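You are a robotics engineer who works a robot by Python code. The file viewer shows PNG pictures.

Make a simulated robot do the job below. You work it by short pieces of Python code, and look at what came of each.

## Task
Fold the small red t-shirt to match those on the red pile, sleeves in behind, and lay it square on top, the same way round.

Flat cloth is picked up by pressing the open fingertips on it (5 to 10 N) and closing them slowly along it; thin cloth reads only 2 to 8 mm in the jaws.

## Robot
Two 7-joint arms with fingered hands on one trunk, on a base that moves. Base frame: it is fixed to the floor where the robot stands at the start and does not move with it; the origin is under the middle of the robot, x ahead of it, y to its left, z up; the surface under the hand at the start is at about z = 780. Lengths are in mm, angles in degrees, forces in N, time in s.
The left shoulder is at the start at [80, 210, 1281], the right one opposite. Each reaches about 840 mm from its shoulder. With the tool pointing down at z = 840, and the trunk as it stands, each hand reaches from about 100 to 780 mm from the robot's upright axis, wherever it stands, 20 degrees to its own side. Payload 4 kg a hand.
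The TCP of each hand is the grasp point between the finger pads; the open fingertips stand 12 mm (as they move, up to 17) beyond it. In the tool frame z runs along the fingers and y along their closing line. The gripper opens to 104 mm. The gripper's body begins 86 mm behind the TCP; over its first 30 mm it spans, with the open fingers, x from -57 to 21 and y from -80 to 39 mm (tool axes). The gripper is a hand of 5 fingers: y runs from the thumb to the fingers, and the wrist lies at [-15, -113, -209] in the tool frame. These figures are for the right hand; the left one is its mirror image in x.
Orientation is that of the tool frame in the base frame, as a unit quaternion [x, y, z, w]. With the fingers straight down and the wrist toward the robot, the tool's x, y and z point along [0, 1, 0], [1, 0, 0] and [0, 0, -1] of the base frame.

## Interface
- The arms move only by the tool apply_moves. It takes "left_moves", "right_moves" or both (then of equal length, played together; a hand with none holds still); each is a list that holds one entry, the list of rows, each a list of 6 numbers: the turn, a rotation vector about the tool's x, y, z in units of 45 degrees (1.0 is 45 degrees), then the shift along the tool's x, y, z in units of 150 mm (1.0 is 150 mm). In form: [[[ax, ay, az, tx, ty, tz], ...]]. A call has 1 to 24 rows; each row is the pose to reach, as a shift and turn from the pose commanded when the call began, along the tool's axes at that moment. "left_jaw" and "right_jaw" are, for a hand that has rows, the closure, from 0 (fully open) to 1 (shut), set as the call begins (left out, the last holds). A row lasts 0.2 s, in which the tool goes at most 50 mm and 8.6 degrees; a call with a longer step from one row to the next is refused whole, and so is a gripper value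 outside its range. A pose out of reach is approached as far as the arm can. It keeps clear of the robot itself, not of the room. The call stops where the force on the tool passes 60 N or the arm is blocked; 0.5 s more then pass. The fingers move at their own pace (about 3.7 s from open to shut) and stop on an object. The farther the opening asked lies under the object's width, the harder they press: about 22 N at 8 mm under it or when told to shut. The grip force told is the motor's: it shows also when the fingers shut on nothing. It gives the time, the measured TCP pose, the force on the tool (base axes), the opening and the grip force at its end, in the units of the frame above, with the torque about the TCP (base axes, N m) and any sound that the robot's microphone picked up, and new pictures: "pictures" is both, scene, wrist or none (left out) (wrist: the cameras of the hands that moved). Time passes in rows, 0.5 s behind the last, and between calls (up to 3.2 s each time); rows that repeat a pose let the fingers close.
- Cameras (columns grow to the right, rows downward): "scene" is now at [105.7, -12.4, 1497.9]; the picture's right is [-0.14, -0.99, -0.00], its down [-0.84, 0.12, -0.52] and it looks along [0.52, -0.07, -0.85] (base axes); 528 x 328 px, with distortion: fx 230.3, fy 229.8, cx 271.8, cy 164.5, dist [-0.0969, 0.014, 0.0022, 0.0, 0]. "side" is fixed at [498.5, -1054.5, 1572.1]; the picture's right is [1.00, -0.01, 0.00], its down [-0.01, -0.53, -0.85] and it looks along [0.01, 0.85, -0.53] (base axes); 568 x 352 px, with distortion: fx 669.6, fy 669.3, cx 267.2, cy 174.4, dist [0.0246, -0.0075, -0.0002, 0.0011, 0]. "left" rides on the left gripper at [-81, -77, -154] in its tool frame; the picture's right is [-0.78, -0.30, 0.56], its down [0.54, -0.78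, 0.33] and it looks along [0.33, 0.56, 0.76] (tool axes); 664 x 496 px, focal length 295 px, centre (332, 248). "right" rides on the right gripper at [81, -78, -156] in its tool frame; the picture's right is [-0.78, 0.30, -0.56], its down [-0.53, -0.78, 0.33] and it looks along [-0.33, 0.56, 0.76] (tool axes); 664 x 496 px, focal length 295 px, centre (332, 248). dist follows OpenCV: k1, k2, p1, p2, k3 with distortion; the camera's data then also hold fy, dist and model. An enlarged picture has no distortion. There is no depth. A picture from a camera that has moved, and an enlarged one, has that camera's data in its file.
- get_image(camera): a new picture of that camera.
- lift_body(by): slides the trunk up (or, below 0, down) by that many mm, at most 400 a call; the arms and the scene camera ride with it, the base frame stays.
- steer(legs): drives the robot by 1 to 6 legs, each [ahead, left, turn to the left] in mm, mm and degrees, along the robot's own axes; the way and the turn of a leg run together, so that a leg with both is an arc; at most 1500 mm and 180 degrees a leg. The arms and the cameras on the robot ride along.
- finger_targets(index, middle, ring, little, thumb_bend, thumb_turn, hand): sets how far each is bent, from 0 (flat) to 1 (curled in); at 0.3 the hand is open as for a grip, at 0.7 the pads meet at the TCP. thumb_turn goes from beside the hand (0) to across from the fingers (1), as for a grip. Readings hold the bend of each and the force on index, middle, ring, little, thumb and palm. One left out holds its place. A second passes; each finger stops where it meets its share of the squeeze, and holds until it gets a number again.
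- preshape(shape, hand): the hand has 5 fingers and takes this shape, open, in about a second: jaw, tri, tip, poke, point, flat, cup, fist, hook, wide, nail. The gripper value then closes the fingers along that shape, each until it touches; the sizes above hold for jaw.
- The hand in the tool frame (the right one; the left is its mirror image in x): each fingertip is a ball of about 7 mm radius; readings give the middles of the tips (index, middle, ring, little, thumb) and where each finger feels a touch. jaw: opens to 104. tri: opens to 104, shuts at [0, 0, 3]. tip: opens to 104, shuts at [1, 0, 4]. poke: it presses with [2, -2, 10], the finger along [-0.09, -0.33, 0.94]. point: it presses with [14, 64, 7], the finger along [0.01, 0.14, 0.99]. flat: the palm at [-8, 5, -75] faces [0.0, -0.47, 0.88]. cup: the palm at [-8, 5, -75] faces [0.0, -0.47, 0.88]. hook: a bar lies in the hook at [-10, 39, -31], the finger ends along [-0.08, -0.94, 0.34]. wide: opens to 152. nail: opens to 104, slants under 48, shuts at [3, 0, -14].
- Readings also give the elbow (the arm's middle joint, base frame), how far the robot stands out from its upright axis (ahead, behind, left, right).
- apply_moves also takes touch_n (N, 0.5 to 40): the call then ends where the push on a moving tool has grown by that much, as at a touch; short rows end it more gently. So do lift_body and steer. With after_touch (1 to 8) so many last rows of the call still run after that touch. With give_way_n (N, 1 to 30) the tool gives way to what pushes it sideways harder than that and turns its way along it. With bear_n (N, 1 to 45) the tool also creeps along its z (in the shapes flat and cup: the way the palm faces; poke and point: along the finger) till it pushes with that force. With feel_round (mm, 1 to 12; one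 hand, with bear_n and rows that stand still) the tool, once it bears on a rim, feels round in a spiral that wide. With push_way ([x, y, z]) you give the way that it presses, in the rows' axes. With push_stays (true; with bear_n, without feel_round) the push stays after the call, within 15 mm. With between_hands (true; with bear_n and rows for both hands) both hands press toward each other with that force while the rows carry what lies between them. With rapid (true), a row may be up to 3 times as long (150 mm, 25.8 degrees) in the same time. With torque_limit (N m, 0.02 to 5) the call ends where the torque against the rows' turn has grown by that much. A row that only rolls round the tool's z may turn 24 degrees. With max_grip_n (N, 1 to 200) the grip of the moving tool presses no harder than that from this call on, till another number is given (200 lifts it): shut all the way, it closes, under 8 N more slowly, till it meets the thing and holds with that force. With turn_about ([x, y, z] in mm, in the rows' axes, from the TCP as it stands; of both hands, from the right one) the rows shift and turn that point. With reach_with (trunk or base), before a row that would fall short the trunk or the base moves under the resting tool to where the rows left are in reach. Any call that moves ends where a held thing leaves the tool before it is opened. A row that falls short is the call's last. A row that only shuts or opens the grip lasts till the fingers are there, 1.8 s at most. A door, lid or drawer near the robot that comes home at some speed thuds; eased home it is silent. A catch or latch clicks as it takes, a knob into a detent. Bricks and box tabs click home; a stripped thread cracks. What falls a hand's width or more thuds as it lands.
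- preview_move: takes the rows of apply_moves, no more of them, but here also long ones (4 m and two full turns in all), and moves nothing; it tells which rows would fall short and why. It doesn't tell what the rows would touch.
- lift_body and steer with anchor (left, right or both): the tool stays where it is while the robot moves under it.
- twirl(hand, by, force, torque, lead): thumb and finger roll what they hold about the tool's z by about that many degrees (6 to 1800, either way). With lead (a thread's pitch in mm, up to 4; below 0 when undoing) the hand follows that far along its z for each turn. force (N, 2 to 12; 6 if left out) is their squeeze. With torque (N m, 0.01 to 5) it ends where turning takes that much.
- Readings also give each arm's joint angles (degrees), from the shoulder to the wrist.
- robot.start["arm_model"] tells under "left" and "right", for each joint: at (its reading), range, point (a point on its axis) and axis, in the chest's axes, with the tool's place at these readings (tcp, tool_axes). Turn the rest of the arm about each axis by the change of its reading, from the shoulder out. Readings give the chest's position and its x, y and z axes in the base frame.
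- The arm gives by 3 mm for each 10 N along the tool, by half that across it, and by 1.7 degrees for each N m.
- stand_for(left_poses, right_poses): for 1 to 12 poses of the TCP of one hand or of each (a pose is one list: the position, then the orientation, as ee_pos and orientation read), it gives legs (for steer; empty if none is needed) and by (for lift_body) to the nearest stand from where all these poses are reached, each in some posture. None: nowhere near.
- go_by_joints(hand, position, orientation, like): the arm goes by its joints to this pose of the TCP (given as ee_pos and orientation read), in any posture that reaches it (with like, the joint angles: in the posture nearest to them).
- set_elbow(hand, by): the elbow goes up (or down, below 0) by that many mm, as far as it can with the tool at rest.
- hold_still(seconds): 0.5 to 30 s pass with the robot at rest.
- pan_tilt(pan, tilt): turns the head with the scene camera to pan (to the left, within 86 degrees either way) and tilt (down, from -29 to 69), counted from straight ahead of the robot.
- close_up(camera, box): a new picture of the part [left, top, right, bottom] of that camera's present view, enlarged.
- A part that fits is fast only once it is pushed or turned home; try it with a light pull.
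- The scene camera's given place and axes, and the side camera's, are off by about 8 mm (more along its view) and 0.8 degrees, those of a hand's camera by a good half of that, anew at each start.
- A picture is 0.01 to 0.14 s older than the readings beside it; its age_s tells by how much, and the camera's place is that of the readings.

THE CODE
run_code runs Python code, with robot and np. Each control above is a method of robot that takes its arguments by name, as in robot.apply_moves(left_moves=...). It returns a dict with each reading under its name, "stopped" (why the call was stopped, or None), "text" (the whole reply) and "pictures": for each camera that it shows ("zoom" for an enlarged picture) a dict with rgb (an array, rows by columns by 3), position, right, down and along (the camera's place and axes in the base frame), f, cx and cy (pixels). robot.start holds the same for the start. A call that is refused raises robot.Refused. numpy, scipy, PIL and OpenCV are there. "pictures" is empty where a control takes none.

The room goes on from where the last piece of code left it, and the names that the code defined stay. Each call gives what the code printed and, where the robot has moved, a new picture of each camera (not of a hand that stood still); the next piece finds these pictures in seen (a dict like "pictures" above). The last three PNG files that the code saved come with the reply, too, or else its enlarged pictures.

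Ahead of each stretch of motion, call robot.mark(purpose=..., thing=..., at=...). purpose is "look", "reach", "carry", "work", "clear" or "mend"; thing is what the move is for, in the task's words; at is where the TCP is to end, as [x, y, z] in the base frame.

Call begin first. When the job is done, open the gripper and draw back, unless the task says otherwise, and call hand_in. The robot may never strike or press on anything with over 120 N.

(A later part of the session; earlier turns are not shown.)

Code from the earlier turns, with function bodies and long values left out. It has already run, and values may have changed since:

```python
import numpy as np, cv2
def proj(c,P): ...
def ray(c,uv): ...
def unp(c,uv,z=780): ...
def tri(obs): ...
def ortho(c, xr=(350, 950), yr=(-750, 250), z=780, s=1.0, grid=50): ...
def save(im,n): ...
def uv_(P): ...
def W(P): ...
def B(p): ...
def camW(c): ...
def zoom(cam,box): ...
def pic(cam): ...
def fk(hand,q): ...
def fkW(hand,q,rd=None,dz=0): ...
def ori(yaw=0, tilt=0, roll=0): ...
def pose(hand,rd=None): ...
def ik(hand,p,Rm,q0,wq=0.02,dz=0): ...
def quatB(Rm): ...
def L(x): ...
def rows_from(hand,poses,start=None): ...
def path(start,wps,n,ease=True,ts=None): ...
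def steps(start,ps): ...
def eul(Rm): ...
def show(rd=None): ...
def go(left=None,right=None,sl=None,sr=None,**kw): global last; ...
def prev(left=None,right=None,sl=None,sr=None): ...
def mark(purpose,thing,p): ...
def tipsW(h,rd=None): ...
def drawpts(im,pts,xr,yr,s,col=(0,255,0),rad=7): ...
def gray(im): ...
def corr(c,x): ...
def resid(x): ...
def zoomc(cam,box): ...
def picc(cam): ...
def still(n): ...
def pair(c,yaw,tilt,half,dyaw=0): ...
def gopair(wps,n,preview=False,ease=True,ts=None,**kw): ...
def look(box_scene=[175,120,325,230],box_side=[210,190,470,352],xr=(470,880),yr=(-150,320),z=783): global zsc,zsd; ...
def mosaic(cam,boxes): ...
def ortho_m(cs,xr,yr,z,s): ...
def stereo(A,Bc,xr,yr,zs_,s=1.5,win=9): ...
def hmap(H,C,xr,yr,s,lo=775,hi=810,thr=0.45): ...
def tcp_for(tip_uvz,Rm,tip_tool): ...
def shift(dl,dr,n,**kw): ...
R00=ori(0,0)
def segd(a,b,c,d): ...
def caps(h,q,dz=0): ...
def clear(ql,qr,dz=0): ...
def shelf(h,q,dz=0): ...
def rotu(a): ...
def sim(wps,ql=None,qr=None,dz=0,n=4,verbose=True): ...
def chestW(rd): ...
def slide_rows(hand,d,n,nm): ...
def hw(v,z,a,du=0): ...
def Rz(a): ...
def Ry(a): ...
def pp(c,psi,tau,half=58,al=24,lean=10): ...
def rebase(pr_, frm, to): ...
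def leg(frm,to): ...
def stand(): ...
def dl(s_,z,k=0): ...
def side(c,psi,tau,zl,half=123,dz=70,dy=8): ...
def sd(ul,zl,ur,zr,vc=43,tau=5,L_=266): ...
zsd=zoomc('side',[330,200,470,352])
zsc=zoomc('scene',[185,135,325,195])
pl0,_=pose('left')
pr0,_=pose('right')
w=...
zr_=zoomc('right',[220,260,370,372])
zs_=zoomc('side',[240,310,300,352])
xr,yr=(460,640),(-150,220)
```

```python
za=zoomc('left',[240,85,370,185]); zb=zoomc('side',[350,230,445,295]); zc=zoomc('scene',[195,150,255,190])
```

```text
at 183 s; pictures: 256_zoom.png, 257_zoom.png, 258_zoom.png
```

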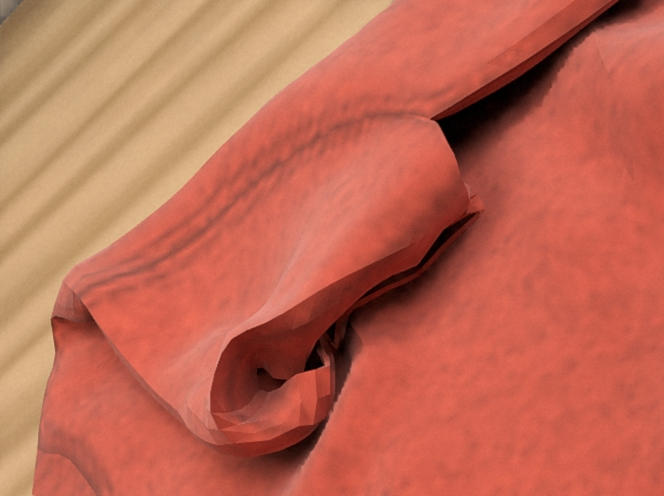

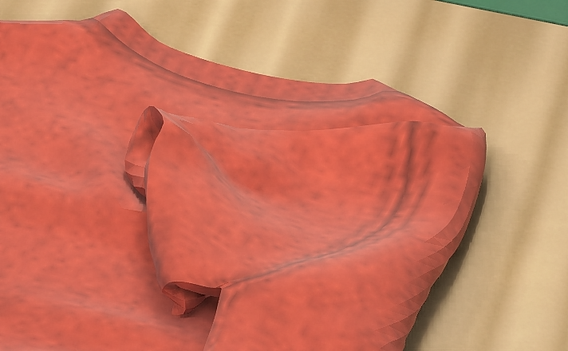

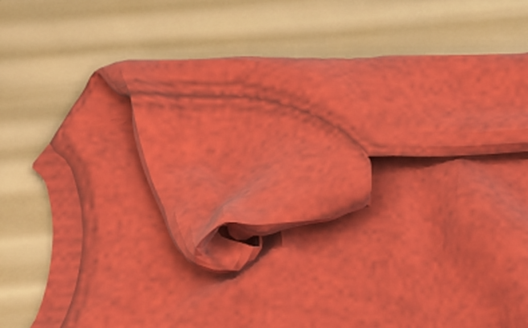

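```python
gl=np.array([493,153,795.]); gr=np.array([577,-101,800.])
mark("reach","near sleeve and side of the t-shirt",gl)
gopair([((gl,R00),(gr,ori(-3,0)))],5,left_jaw=0.73,right_jaw=0.66)
mark("work","near sleeve and side of the t-shirt",gl+[9,0,0])
last=robot.apply_moves(left_moves=still(4),bear_n=7); show()
last=robot.apply_moves(left_moves=slide_rows('left',[9,0,0],8,5),bear_n=7,left_jaw=1); show()
last=robot.apply_moves(right_moves=still(3),right_jaw=1); show()
print(last['left_fingertips'],last['right_fingertips'])
zoom('left',[250,220,430,355]);zoom('right',[240,230,420,365])
```

```text
(np.float64(11.3), np.float64(0.1)) (np.float64(9.6), np.float64(0.7))
t 184.7 stopped None
left [492.5 153.4 794.6] yaw,tilt,roll [-0.1  0.2 -0.1] F [ 1.4 -0.3  2.7] gap 28.6 grip 0.1 ff [0.1, 0.0, 0.0, 0.0, 0.1, 0.0] q [-13.0, -32.0, -14.0, 111.0, -29.0, -48.0, 36.0] elbow [ 109.  300. 1036.]
right [ 576.4 -100.5  799.8] yaw,tilt,roll [-3.1 -0.   0. ] F [ 0.9 -2.3  0.8] gap 36.7 grip 0.1 ff [0.0, 0.1, 0.0, 0.0, 0.1, 0.0] q [20.0, -21.0, -25.0, 106.0, -15.0, -50.0, 10.0] elbow [ 162. -132. 1006.]
t 185.8 stopped None
left [493.1 153.2 793.1] yaw,tilt,roll [-0.1  0.3 -0.1] F [ 1.8 -0.6  7. ] gap 28.6 grip 0.0 ff [0.1, 0.1, 0.0, 0.1, 0.0, 0.0] q [-13.0, -32.0, -14.0, 111.0, -29.0, -47.0, 36.0] elbow [ 109.  299. 1036.]
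right [ 576.4 -100.5  800. ] yaw,tilt,roll [-3. -0.  0.] F [ 1.  -2.3  0.7] gap 36.7 grip 0.1 ff [0.1, 0.0, 0.1, 0.0, 0.0, 0.1] q [20.0, -21.0, -25.0, 106.0, -15.0, -50.0, 10.0] elbow [ 162. -132. 1006.]
t 187.9 stopped None
left [502.6 152.9 792.7] yaw,tilt,roll [-0.1  0.4 -0.2] F [ 0.  -0.3  6.8] gap 0.0 grip 22.0 ff [0.0, 0.1, 0.1, 0.0, 0.0, 0.1] q [-13.0, -30.0, -14.0, 110.0, -28.0, -48.0, 35.0] elbow [ 117.  298. 1030.]
right [ 576.4 -100.3  800. ] yaw,tilt,roll [-3. -0.  0.] F [ 1.  -2.2  0.8] gap 36.7 grip 0.1 ff [0.1, 0.0, 0.0, 0.0, 0.0, 0.1] q [20.0, -21.0, -25.0, 106.0, -15.0, -50.0, 10.0] elbow [ 162. -132. 1006.]
t 191.2 stopped None
left [502.7 153.  793. ] yaw,tilt,roll [-0.1  0.4 -0.2] F [2.  0.4 5.2] gap 0.0 grip 22.2 ff [0.0, 0.0, 0.1, 0.0, 0.0, 0.0] q [-13.0, -30.0, -14.0, 110.0, -28.0, -48.0, 35.0] elbow [ 117.  298. 1030.]
right [ 576.8 -100.6  799.7] yaw,tilt,roll [-3. -0.  0.] F [ 0.5 -2.6  0.6] gap 0.0 grip 21.5 ff [0.1, 0.0, 0.1, 0.0, 0.0, 0.0] q [20.0, -21.0, -25.0, 106.0, -15.0, -50.0, 10.0] elbow [ 163. -131. 1006.]
[[-10.4, 3.4, 4.2], [10.9, -0.8, 2.9], [28.2, -0.2, -0.5], [42.5, 1.0, -11.9], [1.9, 1.3, 1.1]] [[7.5, 1.1, 4.1], [-11.3, 1.0, 5.1], [-27.7, -0.1, -0.4], [-42.3, 1.9, -11.5], [-0.1, -9.5, 4.0]]
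at 191 s; pictures: scene, right, left, side, 263_zoom.png, 264_zoom.png
```

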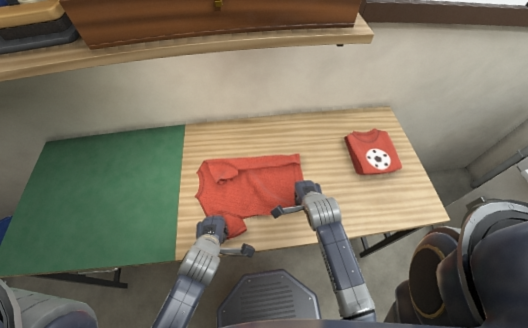

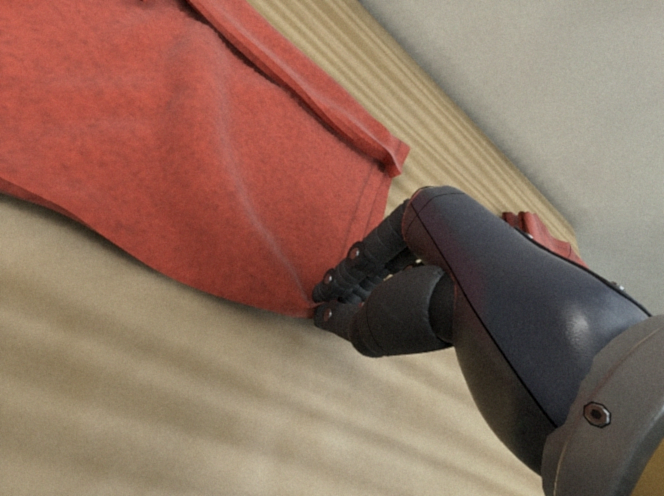

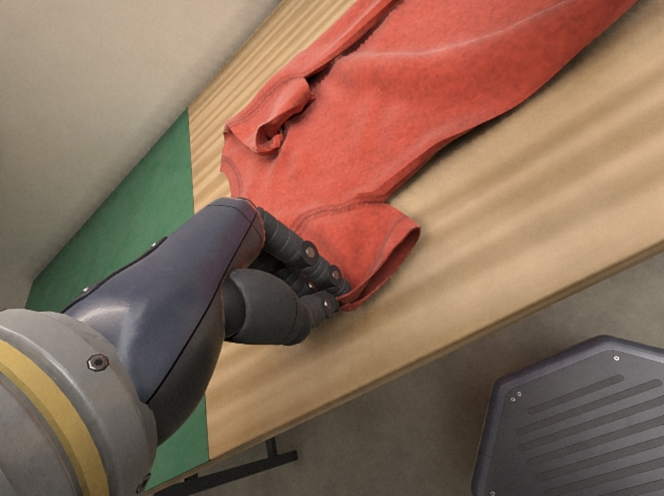

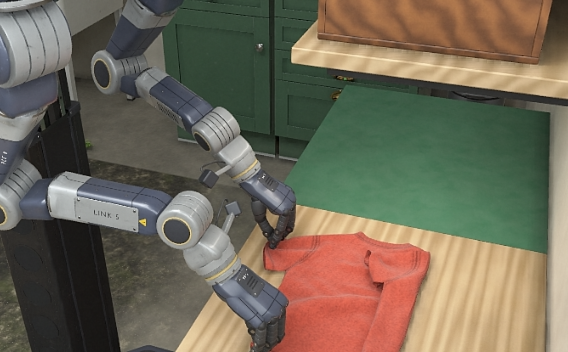

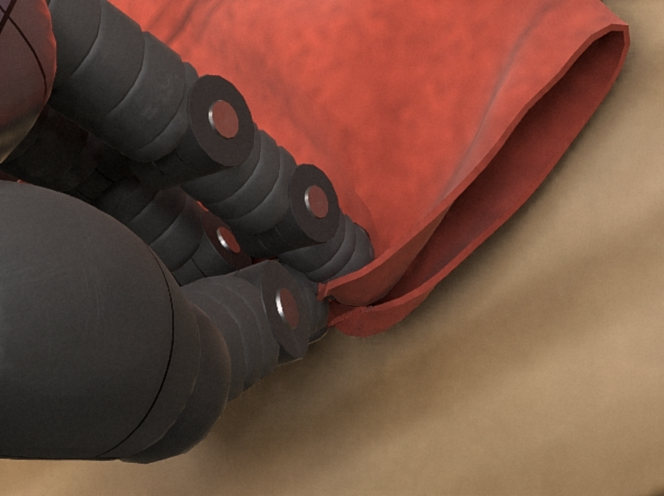

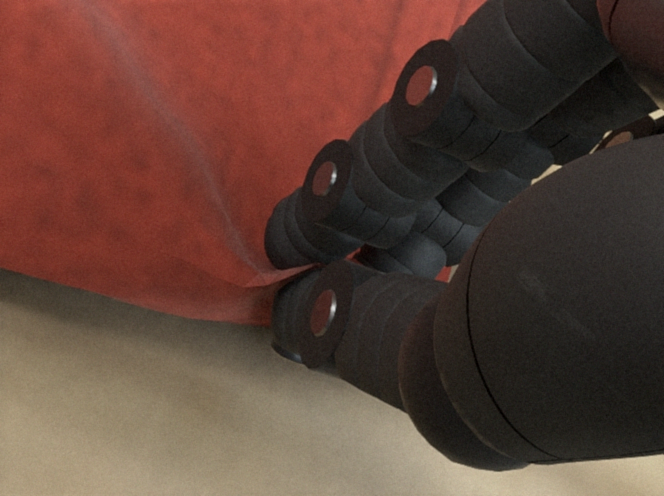

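```python
look(box_scene=[175,130,325,255],box_side=[230,200,460,352],xr=(450,860),yr=(-180,300),z=786)
```

```text
at 191 s; pictures: a.png, b.png, c.png
```

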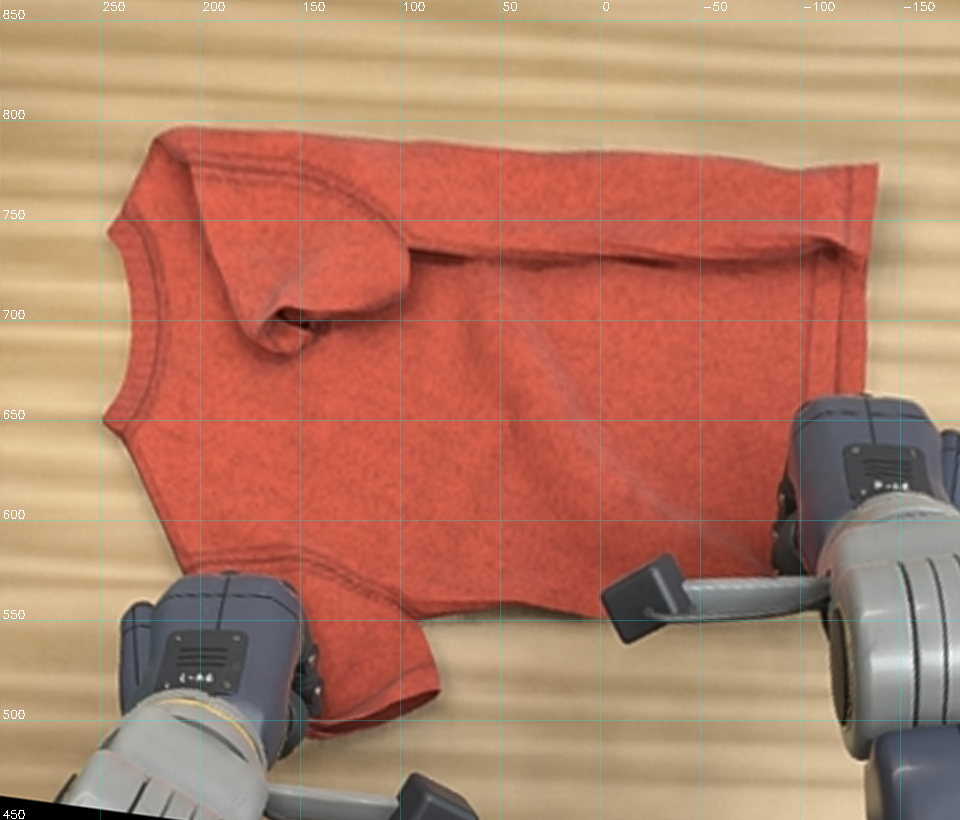

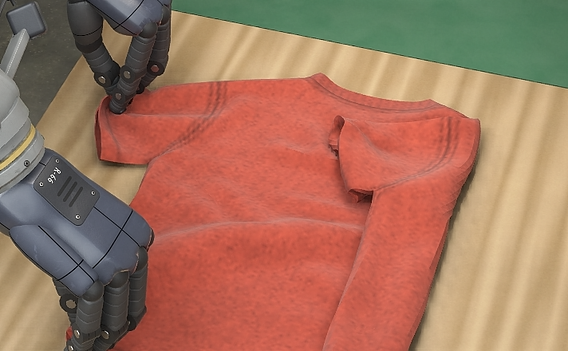

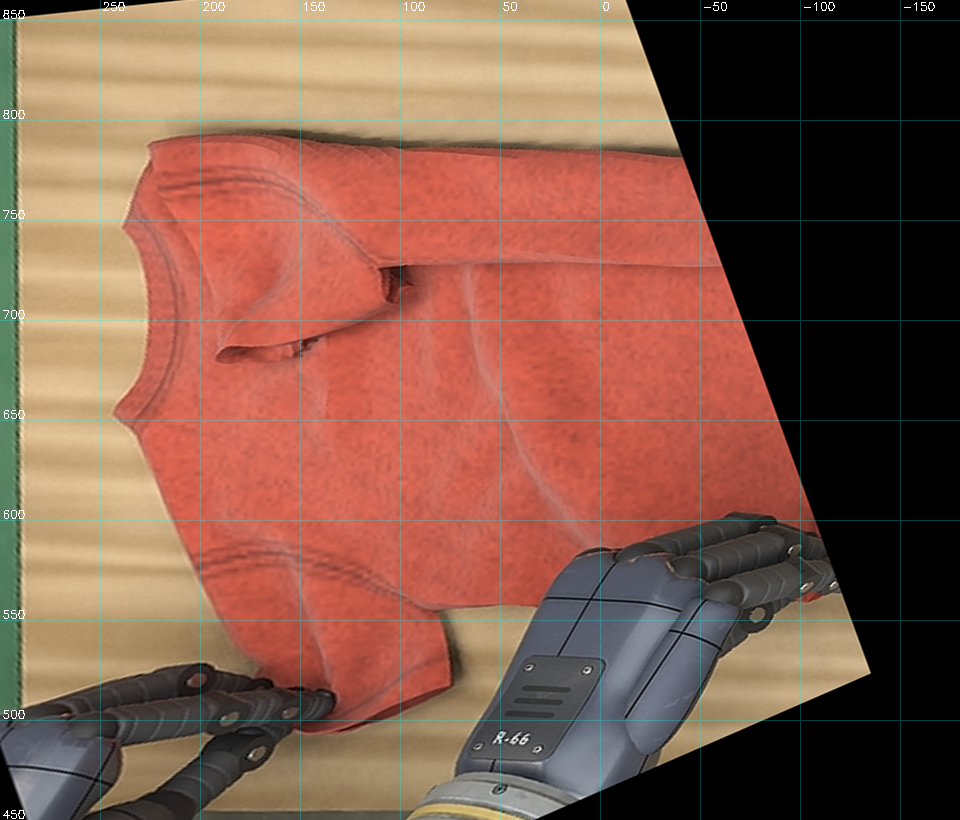

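```python
LW=[(520,152,845),(565,151,885),(620,149,897),(670,147,876),(703,146,838)]; RWp=[(583,-100,822),(597,-101,834),(615,-102,835),(631,-102,825),(642,-103,810)]
w=[((a,ori(0,-30*f)),(b,ori(-2,-30*f))) for a,b,f in zip(LW,RWp,(.2,.42,.64,.84,1))]
mark("work","near sleeve and side of the t-shirt",LW[-1])
gopair(w,17,ts=[.2,.42,.64,.84,1])
look(box_scene=[175,130,325,255],box_side=[230,200,460,352],xr=(540,860),yr=(-180,300),z=788)
```

```text
(np.float64(20.1), np.float64(2.2)) (np.float64(6.6), np.float64(2.2))
t 195.1 stopped None
left [702.5 146.7 834.6] yaw,tilt,roll [  0.1 -30.5   0.3] F [-0.  -0.8  1.5] gap 0.0 grip 22.4 ff [0.0, 0.1, 0.0, 0.0, 0.0, 0.0] q [-8.0, 33.0, -8.0, 65.0, 2.0, -91.0, 15.0] elbow [ 423.  240. 1017.]
right [ 642.5 -103.8  809.3] yaw,tilt,roll [ -1.8 -30.    0.3] F [-0.9 -1.6 -0.7] gap 0.0 grip 22.1 ff [0.1, 0.0, 0.0, 0.0, 0.1, 0.0] q [15.0, 20.0, -29.0, 80.0, 8.0, -90.0, 16.0] elbow [ 360. -195.  991.]
at 196 s; pictures: scene, right, left, side, a.png, b.png, c.png
```

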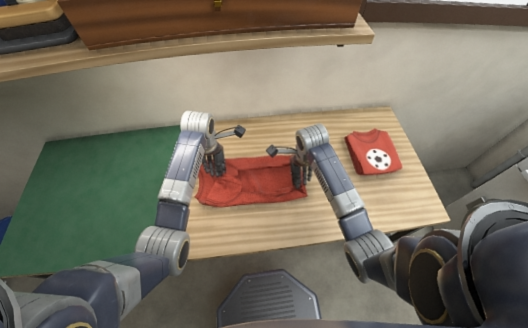

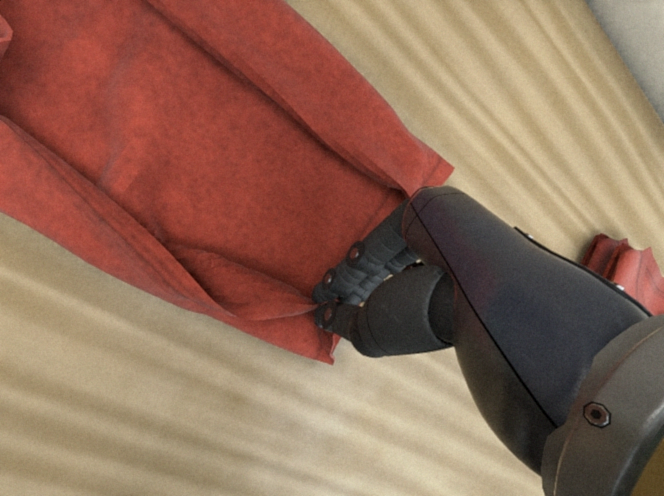

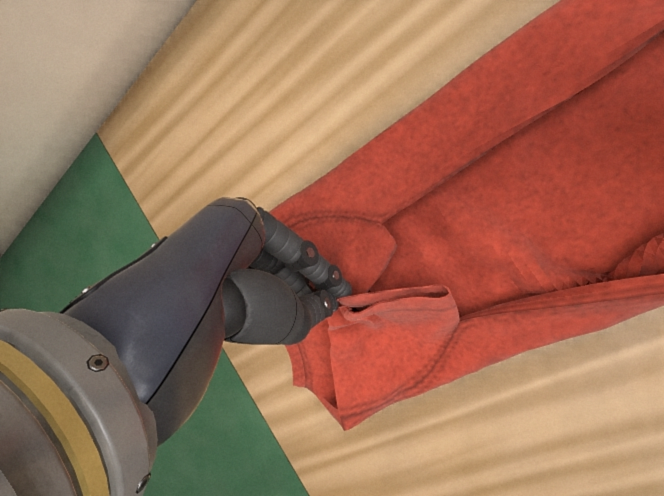

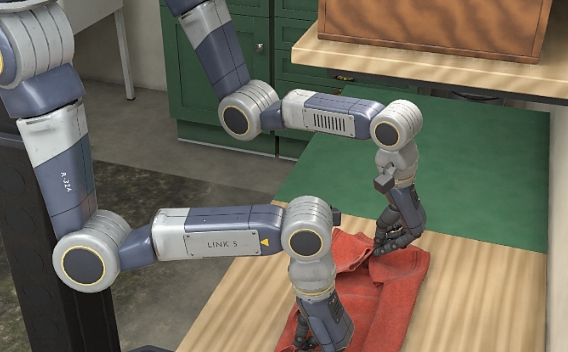

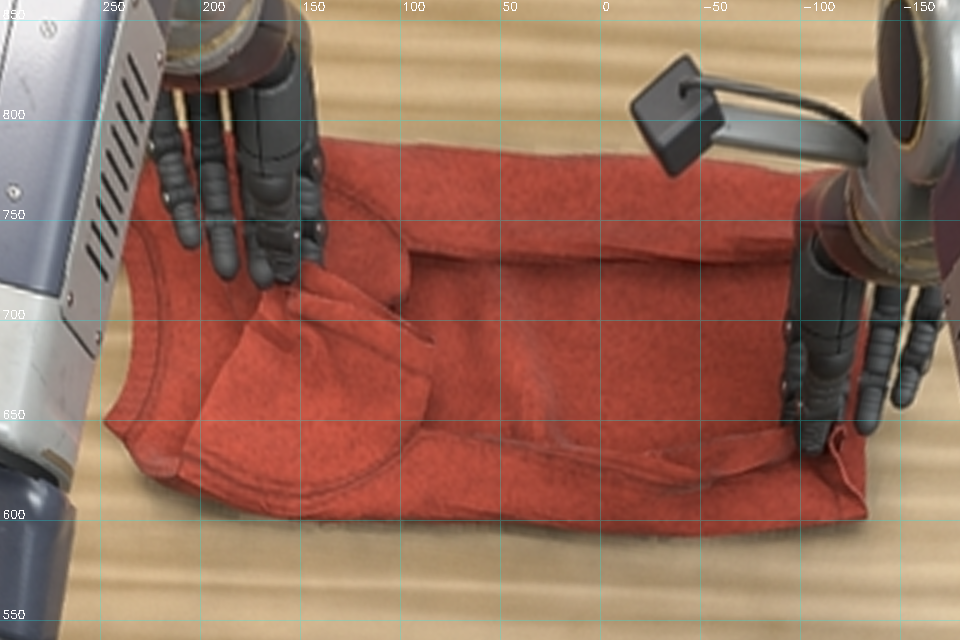

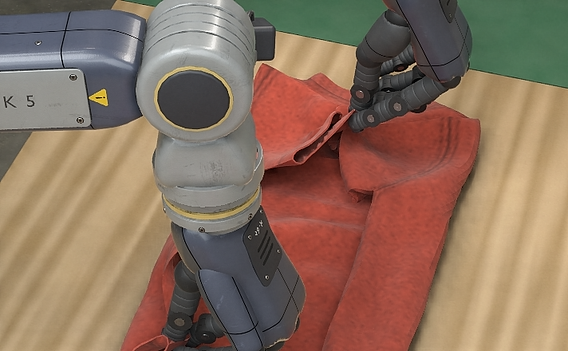

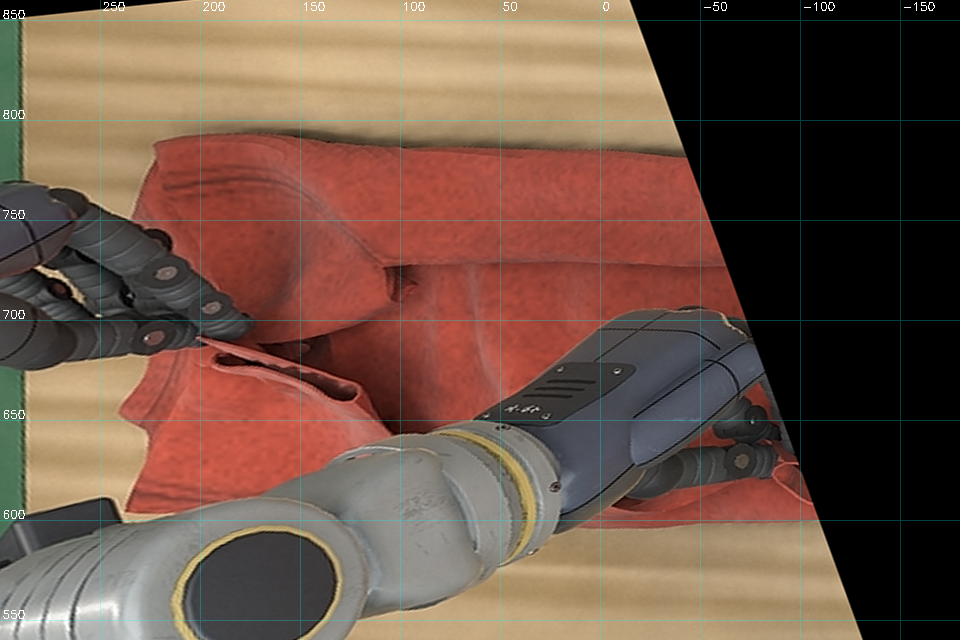

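```python
mark("work","near sleeve and side of the t-shirt",(733,145,830))
shift([30,-1,-4],[17,-4,0],5)
look(box_scene=[175,130,325,255],box_side=[230,200,460,352],xr=(540,860),yr=(-180,300),z=788)
```

```text
(np.float64(7.5), np.float64(0.0)) (np.float64(4.3), np.float64(0.0))
t 197.6 stopped None
left [733.  146.1 831. ] yaw,tilt,roll [  0.3 -30.1   0.2] F [-0.1 -1.7  1.2] gap 0.0 grip 21.9 ff [0.0, 0.1, 0.0, 0.0, 0.0, 0.0] q [-8.0, 38.0, -8.0, 56.0, 3.0, -87.0, 14.0] elbow [ 448.  235. 1032.]
right [ 659.8 -107.5  809.3] yaw,tilt,roll [ -1.8 -29.9   0.2] F [-2.5 -2.7  1.1] gap 0.0 grip 21.7 ff [0.0, 0.0, 0.0, 0.2, 0.0, 0.0] q [14.0, 23.0, -28.0, 76.0, 9.0, -89.0, 16.0] elbow [ 376. -197.  996.]
at 198 s; pictures: scene, right, left, side, a.png, b.png, c.png
```

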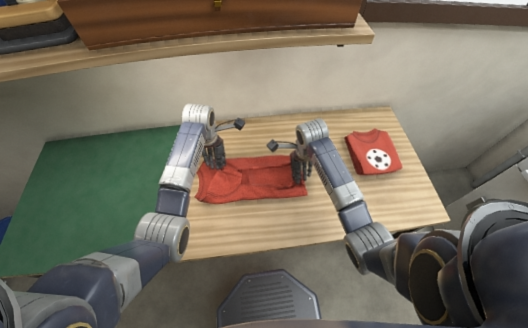

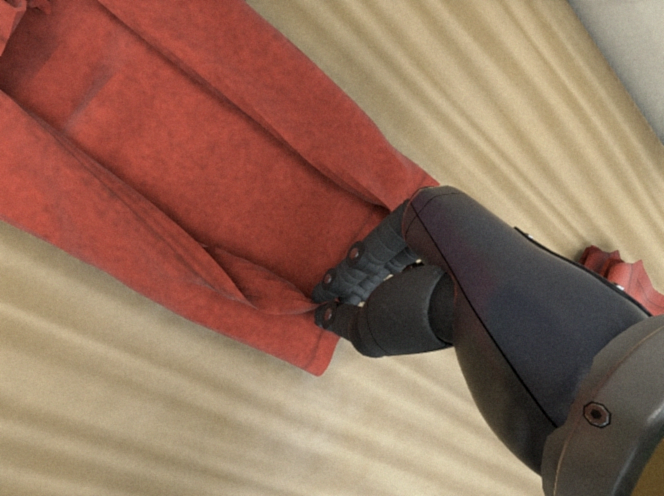

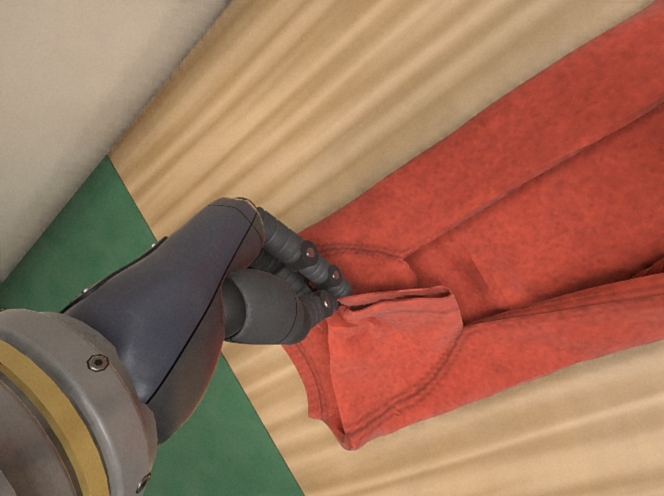

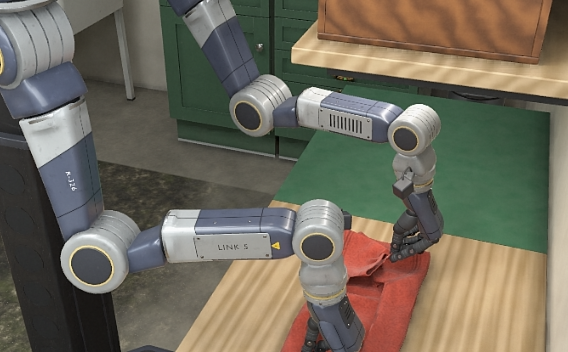

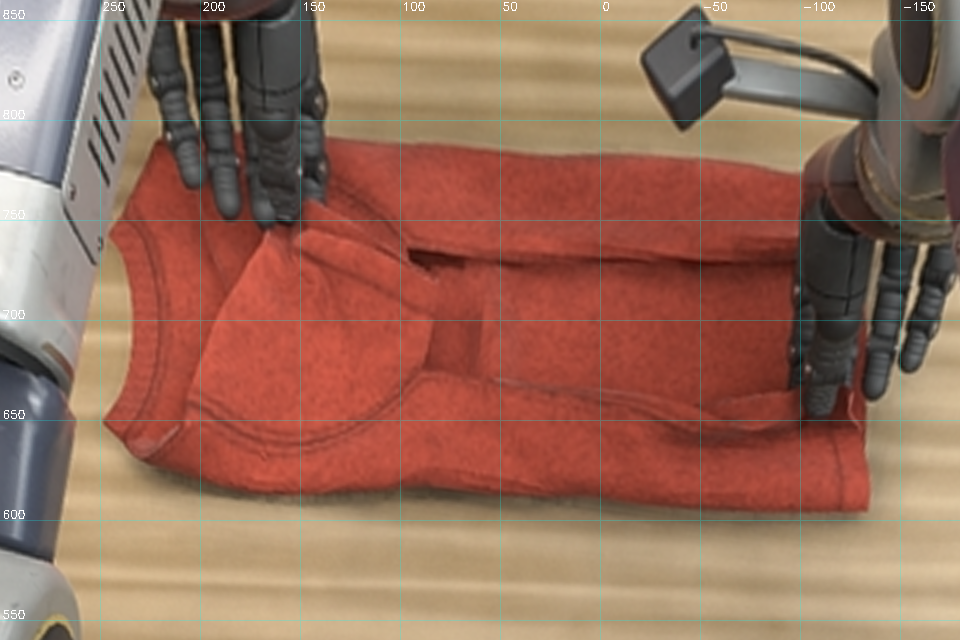

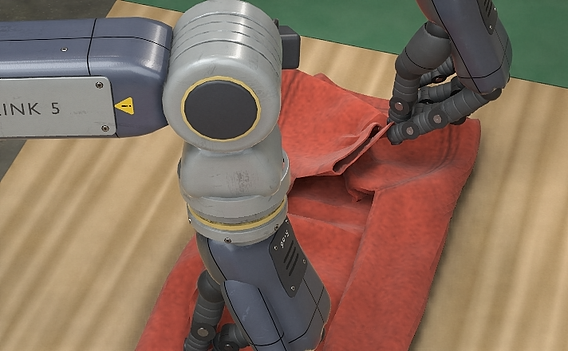

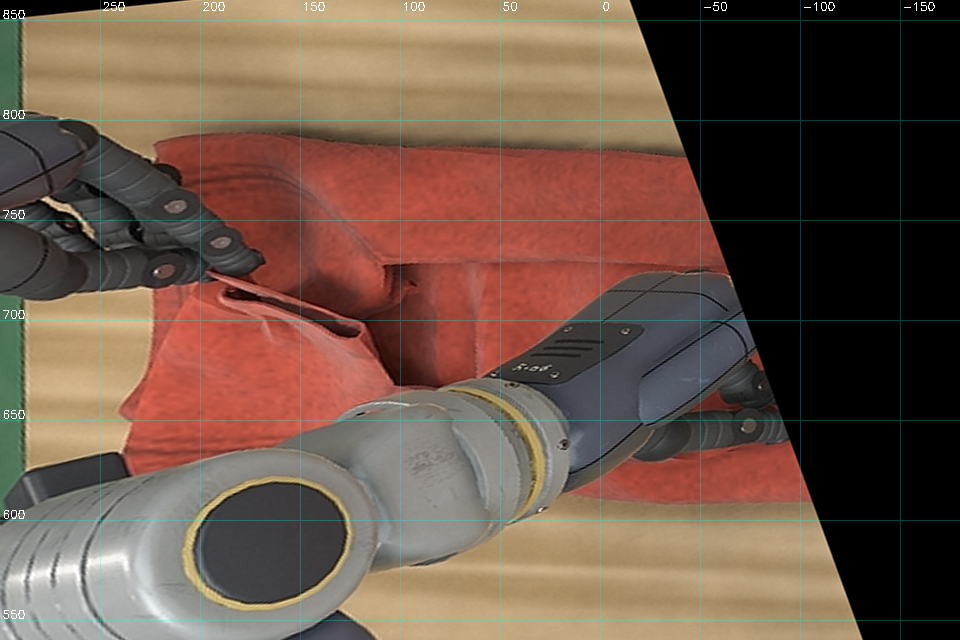

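```python
pl0,_=pose('left'); pr0,_=pose('right')
w=[((pl0+[2,0,3],ori(0,-26)),(pr0+[2,0,2],ori(-2,-24))),((pl0+[8,0,14],ori(0,-15)),(pr0+[10,0,10],ori(-2,-12))),((pl0+[-5,0,42],ori(0,-4)),(pr0+[22,-6,48],ori(4,-2)))]
mark("clear","near sleeve and side of the t-shirt",w[-1][0][0])
gopair(w,9,ts=[0.38,0.7,1],ease=False,left_jaw=0.68,right_jaw=0.68)
look(box_scene=[175,130,325,255],box_side=[230,200,460,352],xr=(540,860),yr=(-180,300),z=788)
YLm,YRm=-88,78
def hm(v,z,a,du=0): return (((630+du,v+2,z),rotu(-a-1)@ori(YLm)),((752+du,v-2,z+1),rotu(-a+1)@ori(YRm)))
for ov,dz in (((199,44,0),0),((199,44,0),-90),((248,50,0),0)):
    OV=ov; print(ov,dz); _=sim([hm(-120,830,-9),hm(-120,797,-9),hm(50,940,12,6),hm(215,822,26,12)],n=6,dz=dz)
OV=None
```

```text
(np.float64(14.7), np.float64(4.4)) (np.float64(19.4), np.float64(4.8))
t 200.9 stopped None
left [727.1 145.2 872.4] yaw,tilt,roll [-0.1 -4.   0.1] F [2.  0.  1.6] gap 32.8 grip 0.1 ff [0.0, 0.1, 0.0, 0.0, 0.0, 0.1] q [-7.0, 19.0, -11.0, 87.0, -6.0, -74.0, 18.0] elbow [358. 250. 990.]
right [ 681.5 -113.8  857.7] yaw,tilt,roll [ 3.8 -2.1 -0.2] F [-0.6 -3.4 -1.6] gap 32.8 grip 0.1 ff [0.0, 0.0, 0.1, 0.0, 0.1, 0.0] q [20.0, 6.0, -28.0, 99.0, -0.0, -69.0, 5.0] elbow [ 292. -178.  980.]
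(199, 44, 0) 0
L [-26  39 -25  53  35 -68 -46] 0 R [ 22  41 -23  42  63 -82 -91] 0 clear (17, 'hand', 'hand') shelf 200 235
L [-28  38 -25  47  37 -63 -49] 0 R [ 20  42 -23  34  64 -78 -97] 0 clear (36, 'hand', 'cam') shelf 232 244
L [  2  23 -12  87  53 -94 -67] 0 R [ -1  52 -33  58  45 -84 -48] 0 clear (35, 'hand', 'cam') shelf 135 85
L [  24   25   -2   52   60 -103 -110] 0 R [-37  68 -36   2  41 -54 -44] 33 clear (19, 'hand', 'hand') shelf 288 135
(199, 44, 0) -90
L [-26  43 -24  65  35 -82 -39] 0 R [ 24  43 -23  57  62 -91 -79] 0 clear (17, 'hand', 'hand') shelf 200 249
L [-26  41 -24  61  35 -77 -42] 0 R [ 24  42 -23  52  62 -88 -83] 0 clear (36, 'hand', 'cam') shelf 233 280
L [   0   32   -9   94   56 -104  -54] 0 R [  0  60 -32  62  48 -94 -42] 0 clear (35, 'hand', 'cam') shelf 135 85
L [  22   25    1   69   63 -112  -94] 0 R [-37  77 -37   2  42 -64 -43] 12 clear (32, 'hand', 'hand') shelf 296 165
(248, 50, 0) 0
L [-27  32 -28  64  32 -70 -39] 0 R [ 28  31 -24  58  59 -86 -88] 0 clear (17, 'hand', 'hand') shelf 200 234
L [-28  32 -28  58  33 -64 -42] 0 R [ 27  31 -24  51  60 -82 -93] 0 clear (36, 'hand', 'cam') shelf 230 233
L [  2  15 -13  98  52 -94 -64] 0 R [  3  43 -34  73  41 -89 -44] 0 clear (35, 'hand', 'cam') shelf 135 85
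L [  24   16    1   65   59 -107 -109] 0 R [-39  68 -35   2  39 -56 -41] 1 clear (35, 'hand', 'cam') shelf 252 117
at 201 s; pictures: scene, right, left, side, a.png, b.png, c.png
```

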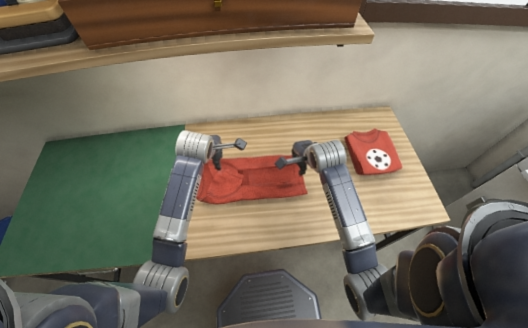

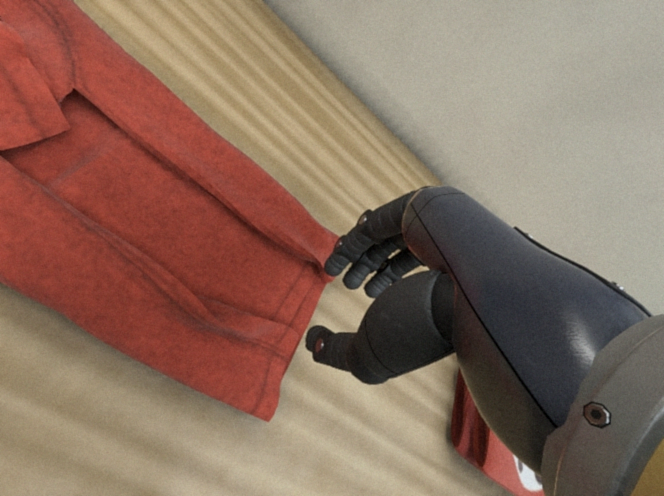

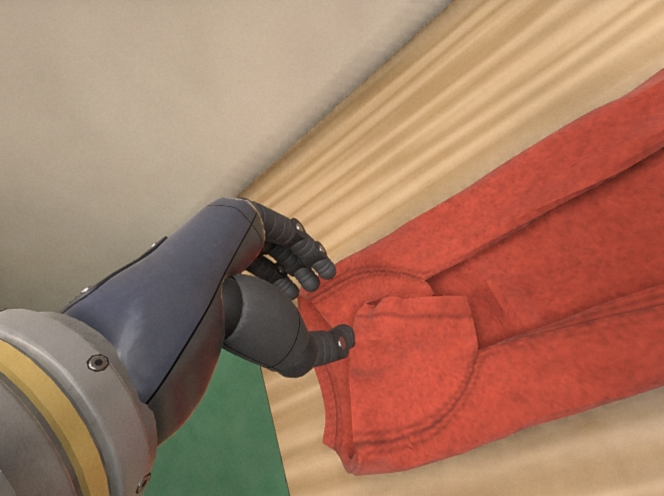

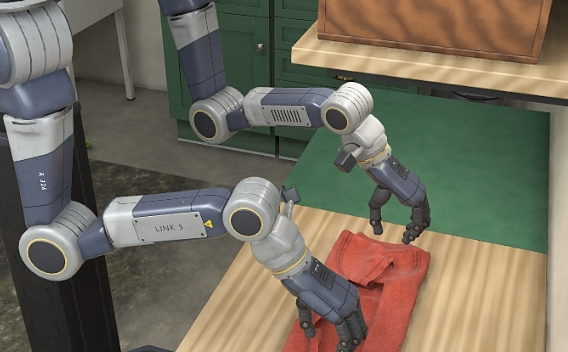

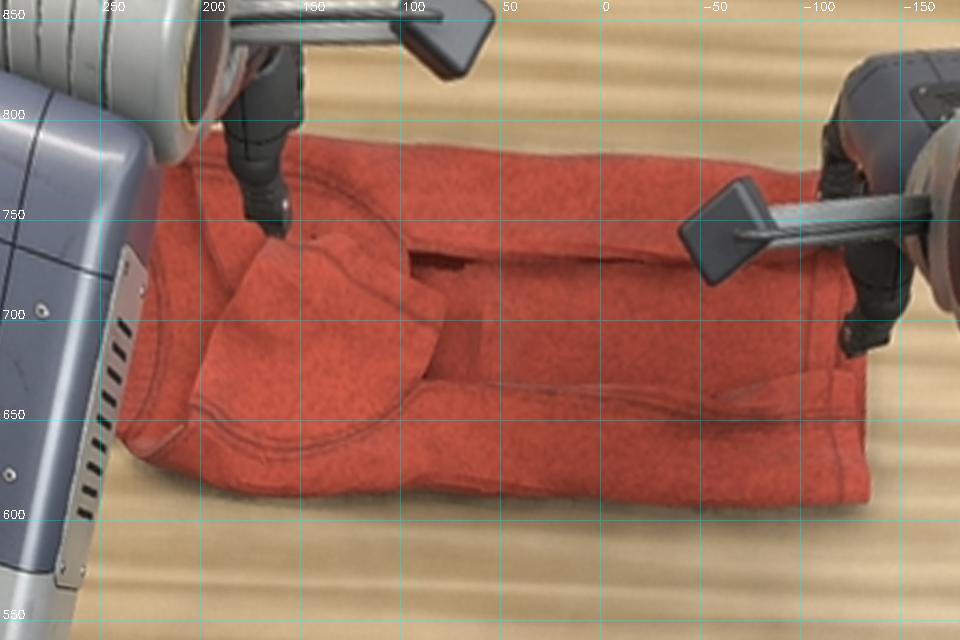

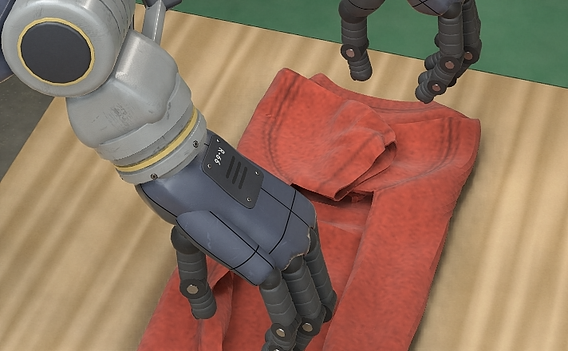

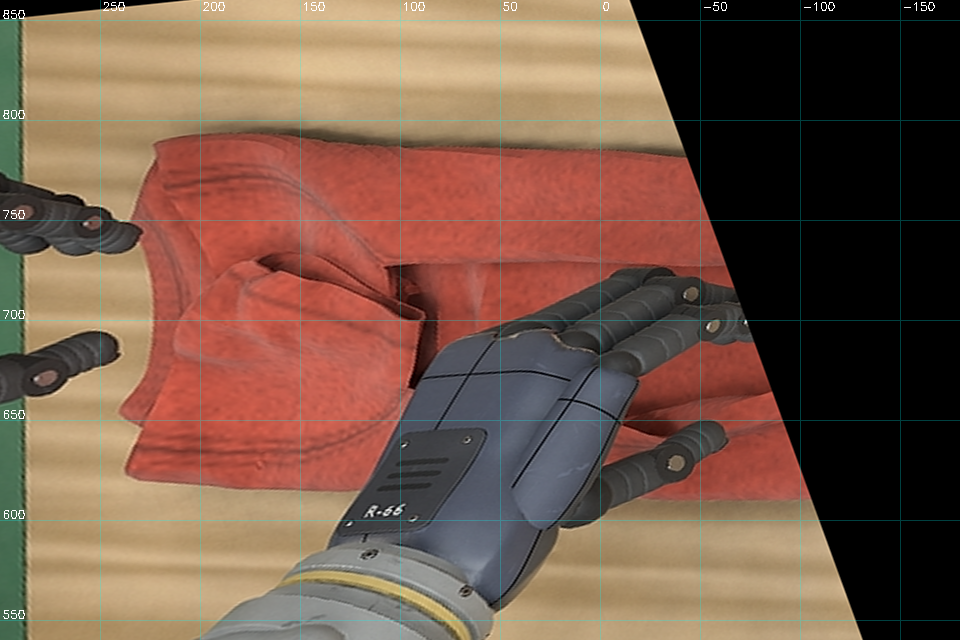

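```python
print(stand(), pose('left')[0], pose('right')[0])
look([175,130,325,255],[230,200,460,352],(540,860),(-180,300),788)
```

```text
(np.float64(198.86749442554517), np.float64(44.20372903846196), 0.10000000000000142) [727.14992742 145.23358101 872.4       ] [ 681.46175225 -113.84766233  857.7       ]
at 201 s; pictures: a.png, b.png, c.png
```

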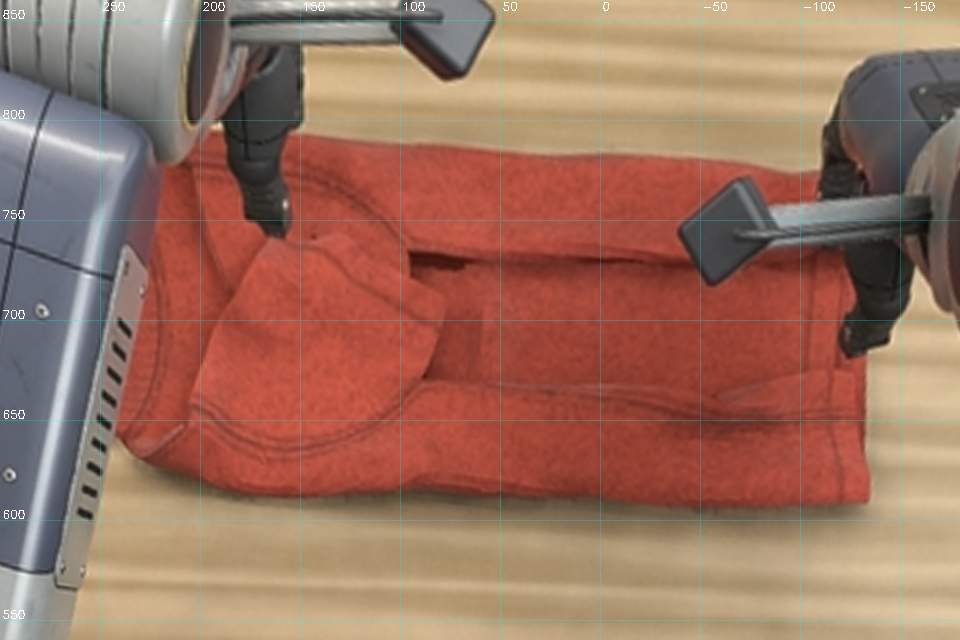

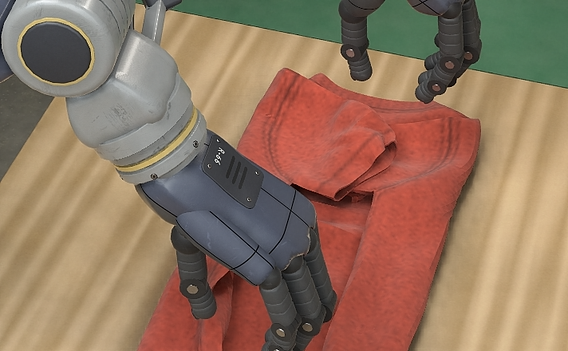

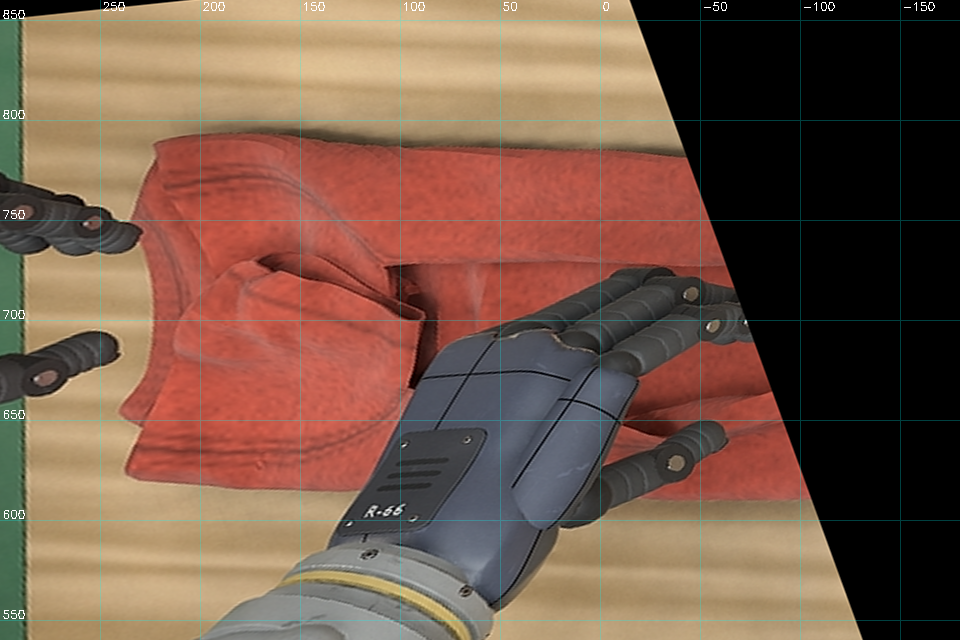

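```python
def fold_wps(du=10):
    return [hm(-120,850,-9),hm(-120,797,-9),hm(-90,865,5,1),hm(-20,925,18,3),hm(60,938,28,5),hm(150,905,36,8),hm(215,850,40,du),hm(228,826,40,du)]
for st in [(245,100,0),(245,140,0),(235,170,-10),(230,200,-20)]:
    OV=st; print(st)
    sim(fold_wps(),n=3)
OV=None
```

```text
(245, 100, 0)
L [-35  40 -25  55  32 -68 -35] 0 R [ 32  35 -21  56  58 -93 -92] 0 clear (24, 'hand', 'hand') shelf 180 227
L [-37  40 -25  46  34 -59 -40] 0 R [  31   35  -21   45   59  -86 -100] 0 clear (36, 'hand', 'cam') shelf 220 230
L [-26  28 -21  70  40 -65 -47] 0 R [ 27  33 -27  69  47 -91 -78] 0 clear (36, 'hand', 'cam') shelf 192 170
L [-14  18 -15  87  52 -75 -59] 0 R [ 15  39 -32  78  37 -97 -57] 0 clear (35, 'hand', 'cam') shelf 167 94
L [ -3  11  -7  91  65 -85 -73] 0 R [  0  47 -37  71  31 -97 -42] 0 clear (34, 'hand', 'cam') shelf 187 76
L [  9  10   2  80  73 -99 -91] 0 R [-18  55 -40  48  28 -89 -34] 0 clear (34, 'hand', 'cam') shelf 249 110
L [  17   15    6   61   71 -107 -107] 0 R [-38  68 -38   6  30 -70 -36] 0 clear (33, 'hand', 'cam') shelf 255 112
L [  20   17    6   54   68 -107 -113] 0 R [-41  68 -38   2  30 -65 -36] 11 clear (33, 'hand', 'hand') shelf 254 118
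(245, 140, 0)
L [-41  47 -24  44  33 -64 -35] 0 R [ 35  38 -19  50  58 -95 -96] 0 clear (24, 'hand', 'hand') shelf 180 221
L [-43  47 -23  33  35 -54 -40] 0 R [  33   39  -20   39   58  -88 -105] 0 clear (36, 'hand', 'cam') shelf 209 224
L [-32  33 -20  62  40 -61 -45] 0 R [ 31  34 -25  66  47 -94 -83] 0 clear (36, 'hand', 'cam') shelf 192 170
L [-21  21 -14  83  50 -70 -56] 0 R [ 20  38 -31  78  37 -99 -62] 0 clear (35, 'hand', 'cam') shelf 167 94
L [-10  13  -6  89  64 -79 -70] 0 R [  6  44 -36  74  30 -99 -47] 0 clear (34, 'hand', 'cam') shelf 187 76
L [  1   9   2  81  74 -92 -89] 0 R [-12  51 -40  56  26 -92 -37] 0 clear (34, 'hand', 'cam') shelf 249 110
L [  10   12    7   64   73 -101 -105] 0 R [-28  59 -40  27  27 -78 -34] 0 clear (33, 'hand', 'cam') shelf 257 143
L [  12   14    7   58   71 -102 -111] 0 R [-33  62 -39  15  28 -71 -36] 0 clear (33, 'hand', 'cam') shelf 256 136
(235, 170, -10)
L [-35  45 -22  46  30 -64 -31] 0 R [  21   51  -20   28   61  -90 -103] 0 clear (13, 'hand', 'hand') shelf 180 198
L [-37  45 -21  35  32 -54 -36] 0 R [  17   57  -18    6   63  -82 -116] 0 clear (36, 'hand', 'cam') shelf 195 189
L [-26  31 -18  65  36 -61 -41] 0 R [ 18  45 -25  49  51 -89 -87] 0 clear (36, 'hand', 'cam') shelf 192 170
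L [-15  19 -13  86  48 -68 -53] 0 R [  9  47 -32  64  41 -94 -66] 0 clear (35, 'hand', 'cam') shelf 167 94
L [ -5   9  -5  94  62 -77 -69] 0 R [ -4  51 -37  62  34 -94 -52] 0 clear (34, 'hand', 'cam') shelf 187 76
L [  6   4   5  87  74 -90 -88] 0 R [-21  58 -40  43  30 -87 -43] 0 clear (34, 'hand', 'cam') shelf 233 110
L [  15    7   11   70   74 -101 -104] 0 R [-42  70 -38   2  32 -67 -45] 0 clear (34, 'hand', 'cam') shelf 233 118
L [  17    8   12   64   71 -102 -110] 0 R [-43  68 -38   2  31 -64 -44] 12 clear (32, 'hand', 'hand') shelf 233 133
(230, 200, -20)
L [-28  43 -20  49  27 -65 -28] 0 R [   6   66  -17    2   61  -84 -114] 15 clear (1, 'hand', 'hand') shelf 178 161
L [-29  43 -20  39  28 -55 -32] 0 R [   6   61  -17    2   62  -78 -118] 33 clear (16, 'hand', 'hand') shelf 180 191
L [-20  29 -17  68  33 -60 -37] 0 R [  4  57 -23  27  53 -84 -96] 0 clear (25, 'hand', 'hand') shelf 192 161
L [ -9  15 -12  90  45 -67 -50] 0 R [ -2  55 -30  49  43 -90 -73] 0 clear (35, 'hand', 'cam') shelf 167 94
L [  1   4  -3  98  61 -75 -67] 0 R [-14  58 -35  48  36 -90 -59] 0 clear (34, 'hand', 'cam') shelf 187 76
L [ 12  -1   8  92  74 -88 -88] 0 R [-32  65 -39  28  32 -81 -51] 0 clear (34, 'hand', 'cam') shelf 206 110
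L [  19    1   15   76   75 -100 -104] 0 R [-47  71 -38   2  32 -65 -50] 19 clear (26, 'hand', 'hand') shelf 206 124
L [  21    3   17   70   72 -101 -110] 0 R [-49  69 -38   2  31 -62 -49] 30 clear (19, 'hand', 'hand') shelf 206 140
at 201 s; pictures: none, as the robot has not moved
```

```python
a=picc('scene'); b=picc('side')
from PIL import Image
save(np.array(Image.fromarray(a['rgb']).resize((1056,656),Image.LANCZOS)),'a.png'); save(np.array(Image.fromarray(b['rgb']).resize((1136,704),Image.LANCZOS)),'b.png')
save(picc('right')['rgb'],'c.png')
print(last['stands out'],last['head pan, tilt'],last['trunk travel left (down, up)'])
```

```text
[590.0, 270.0, 280.0, 290.0] [-8.2, 58.3] [-655.0, 185.0]
at 201 s; pictures: a.png, b.png, c.png
```

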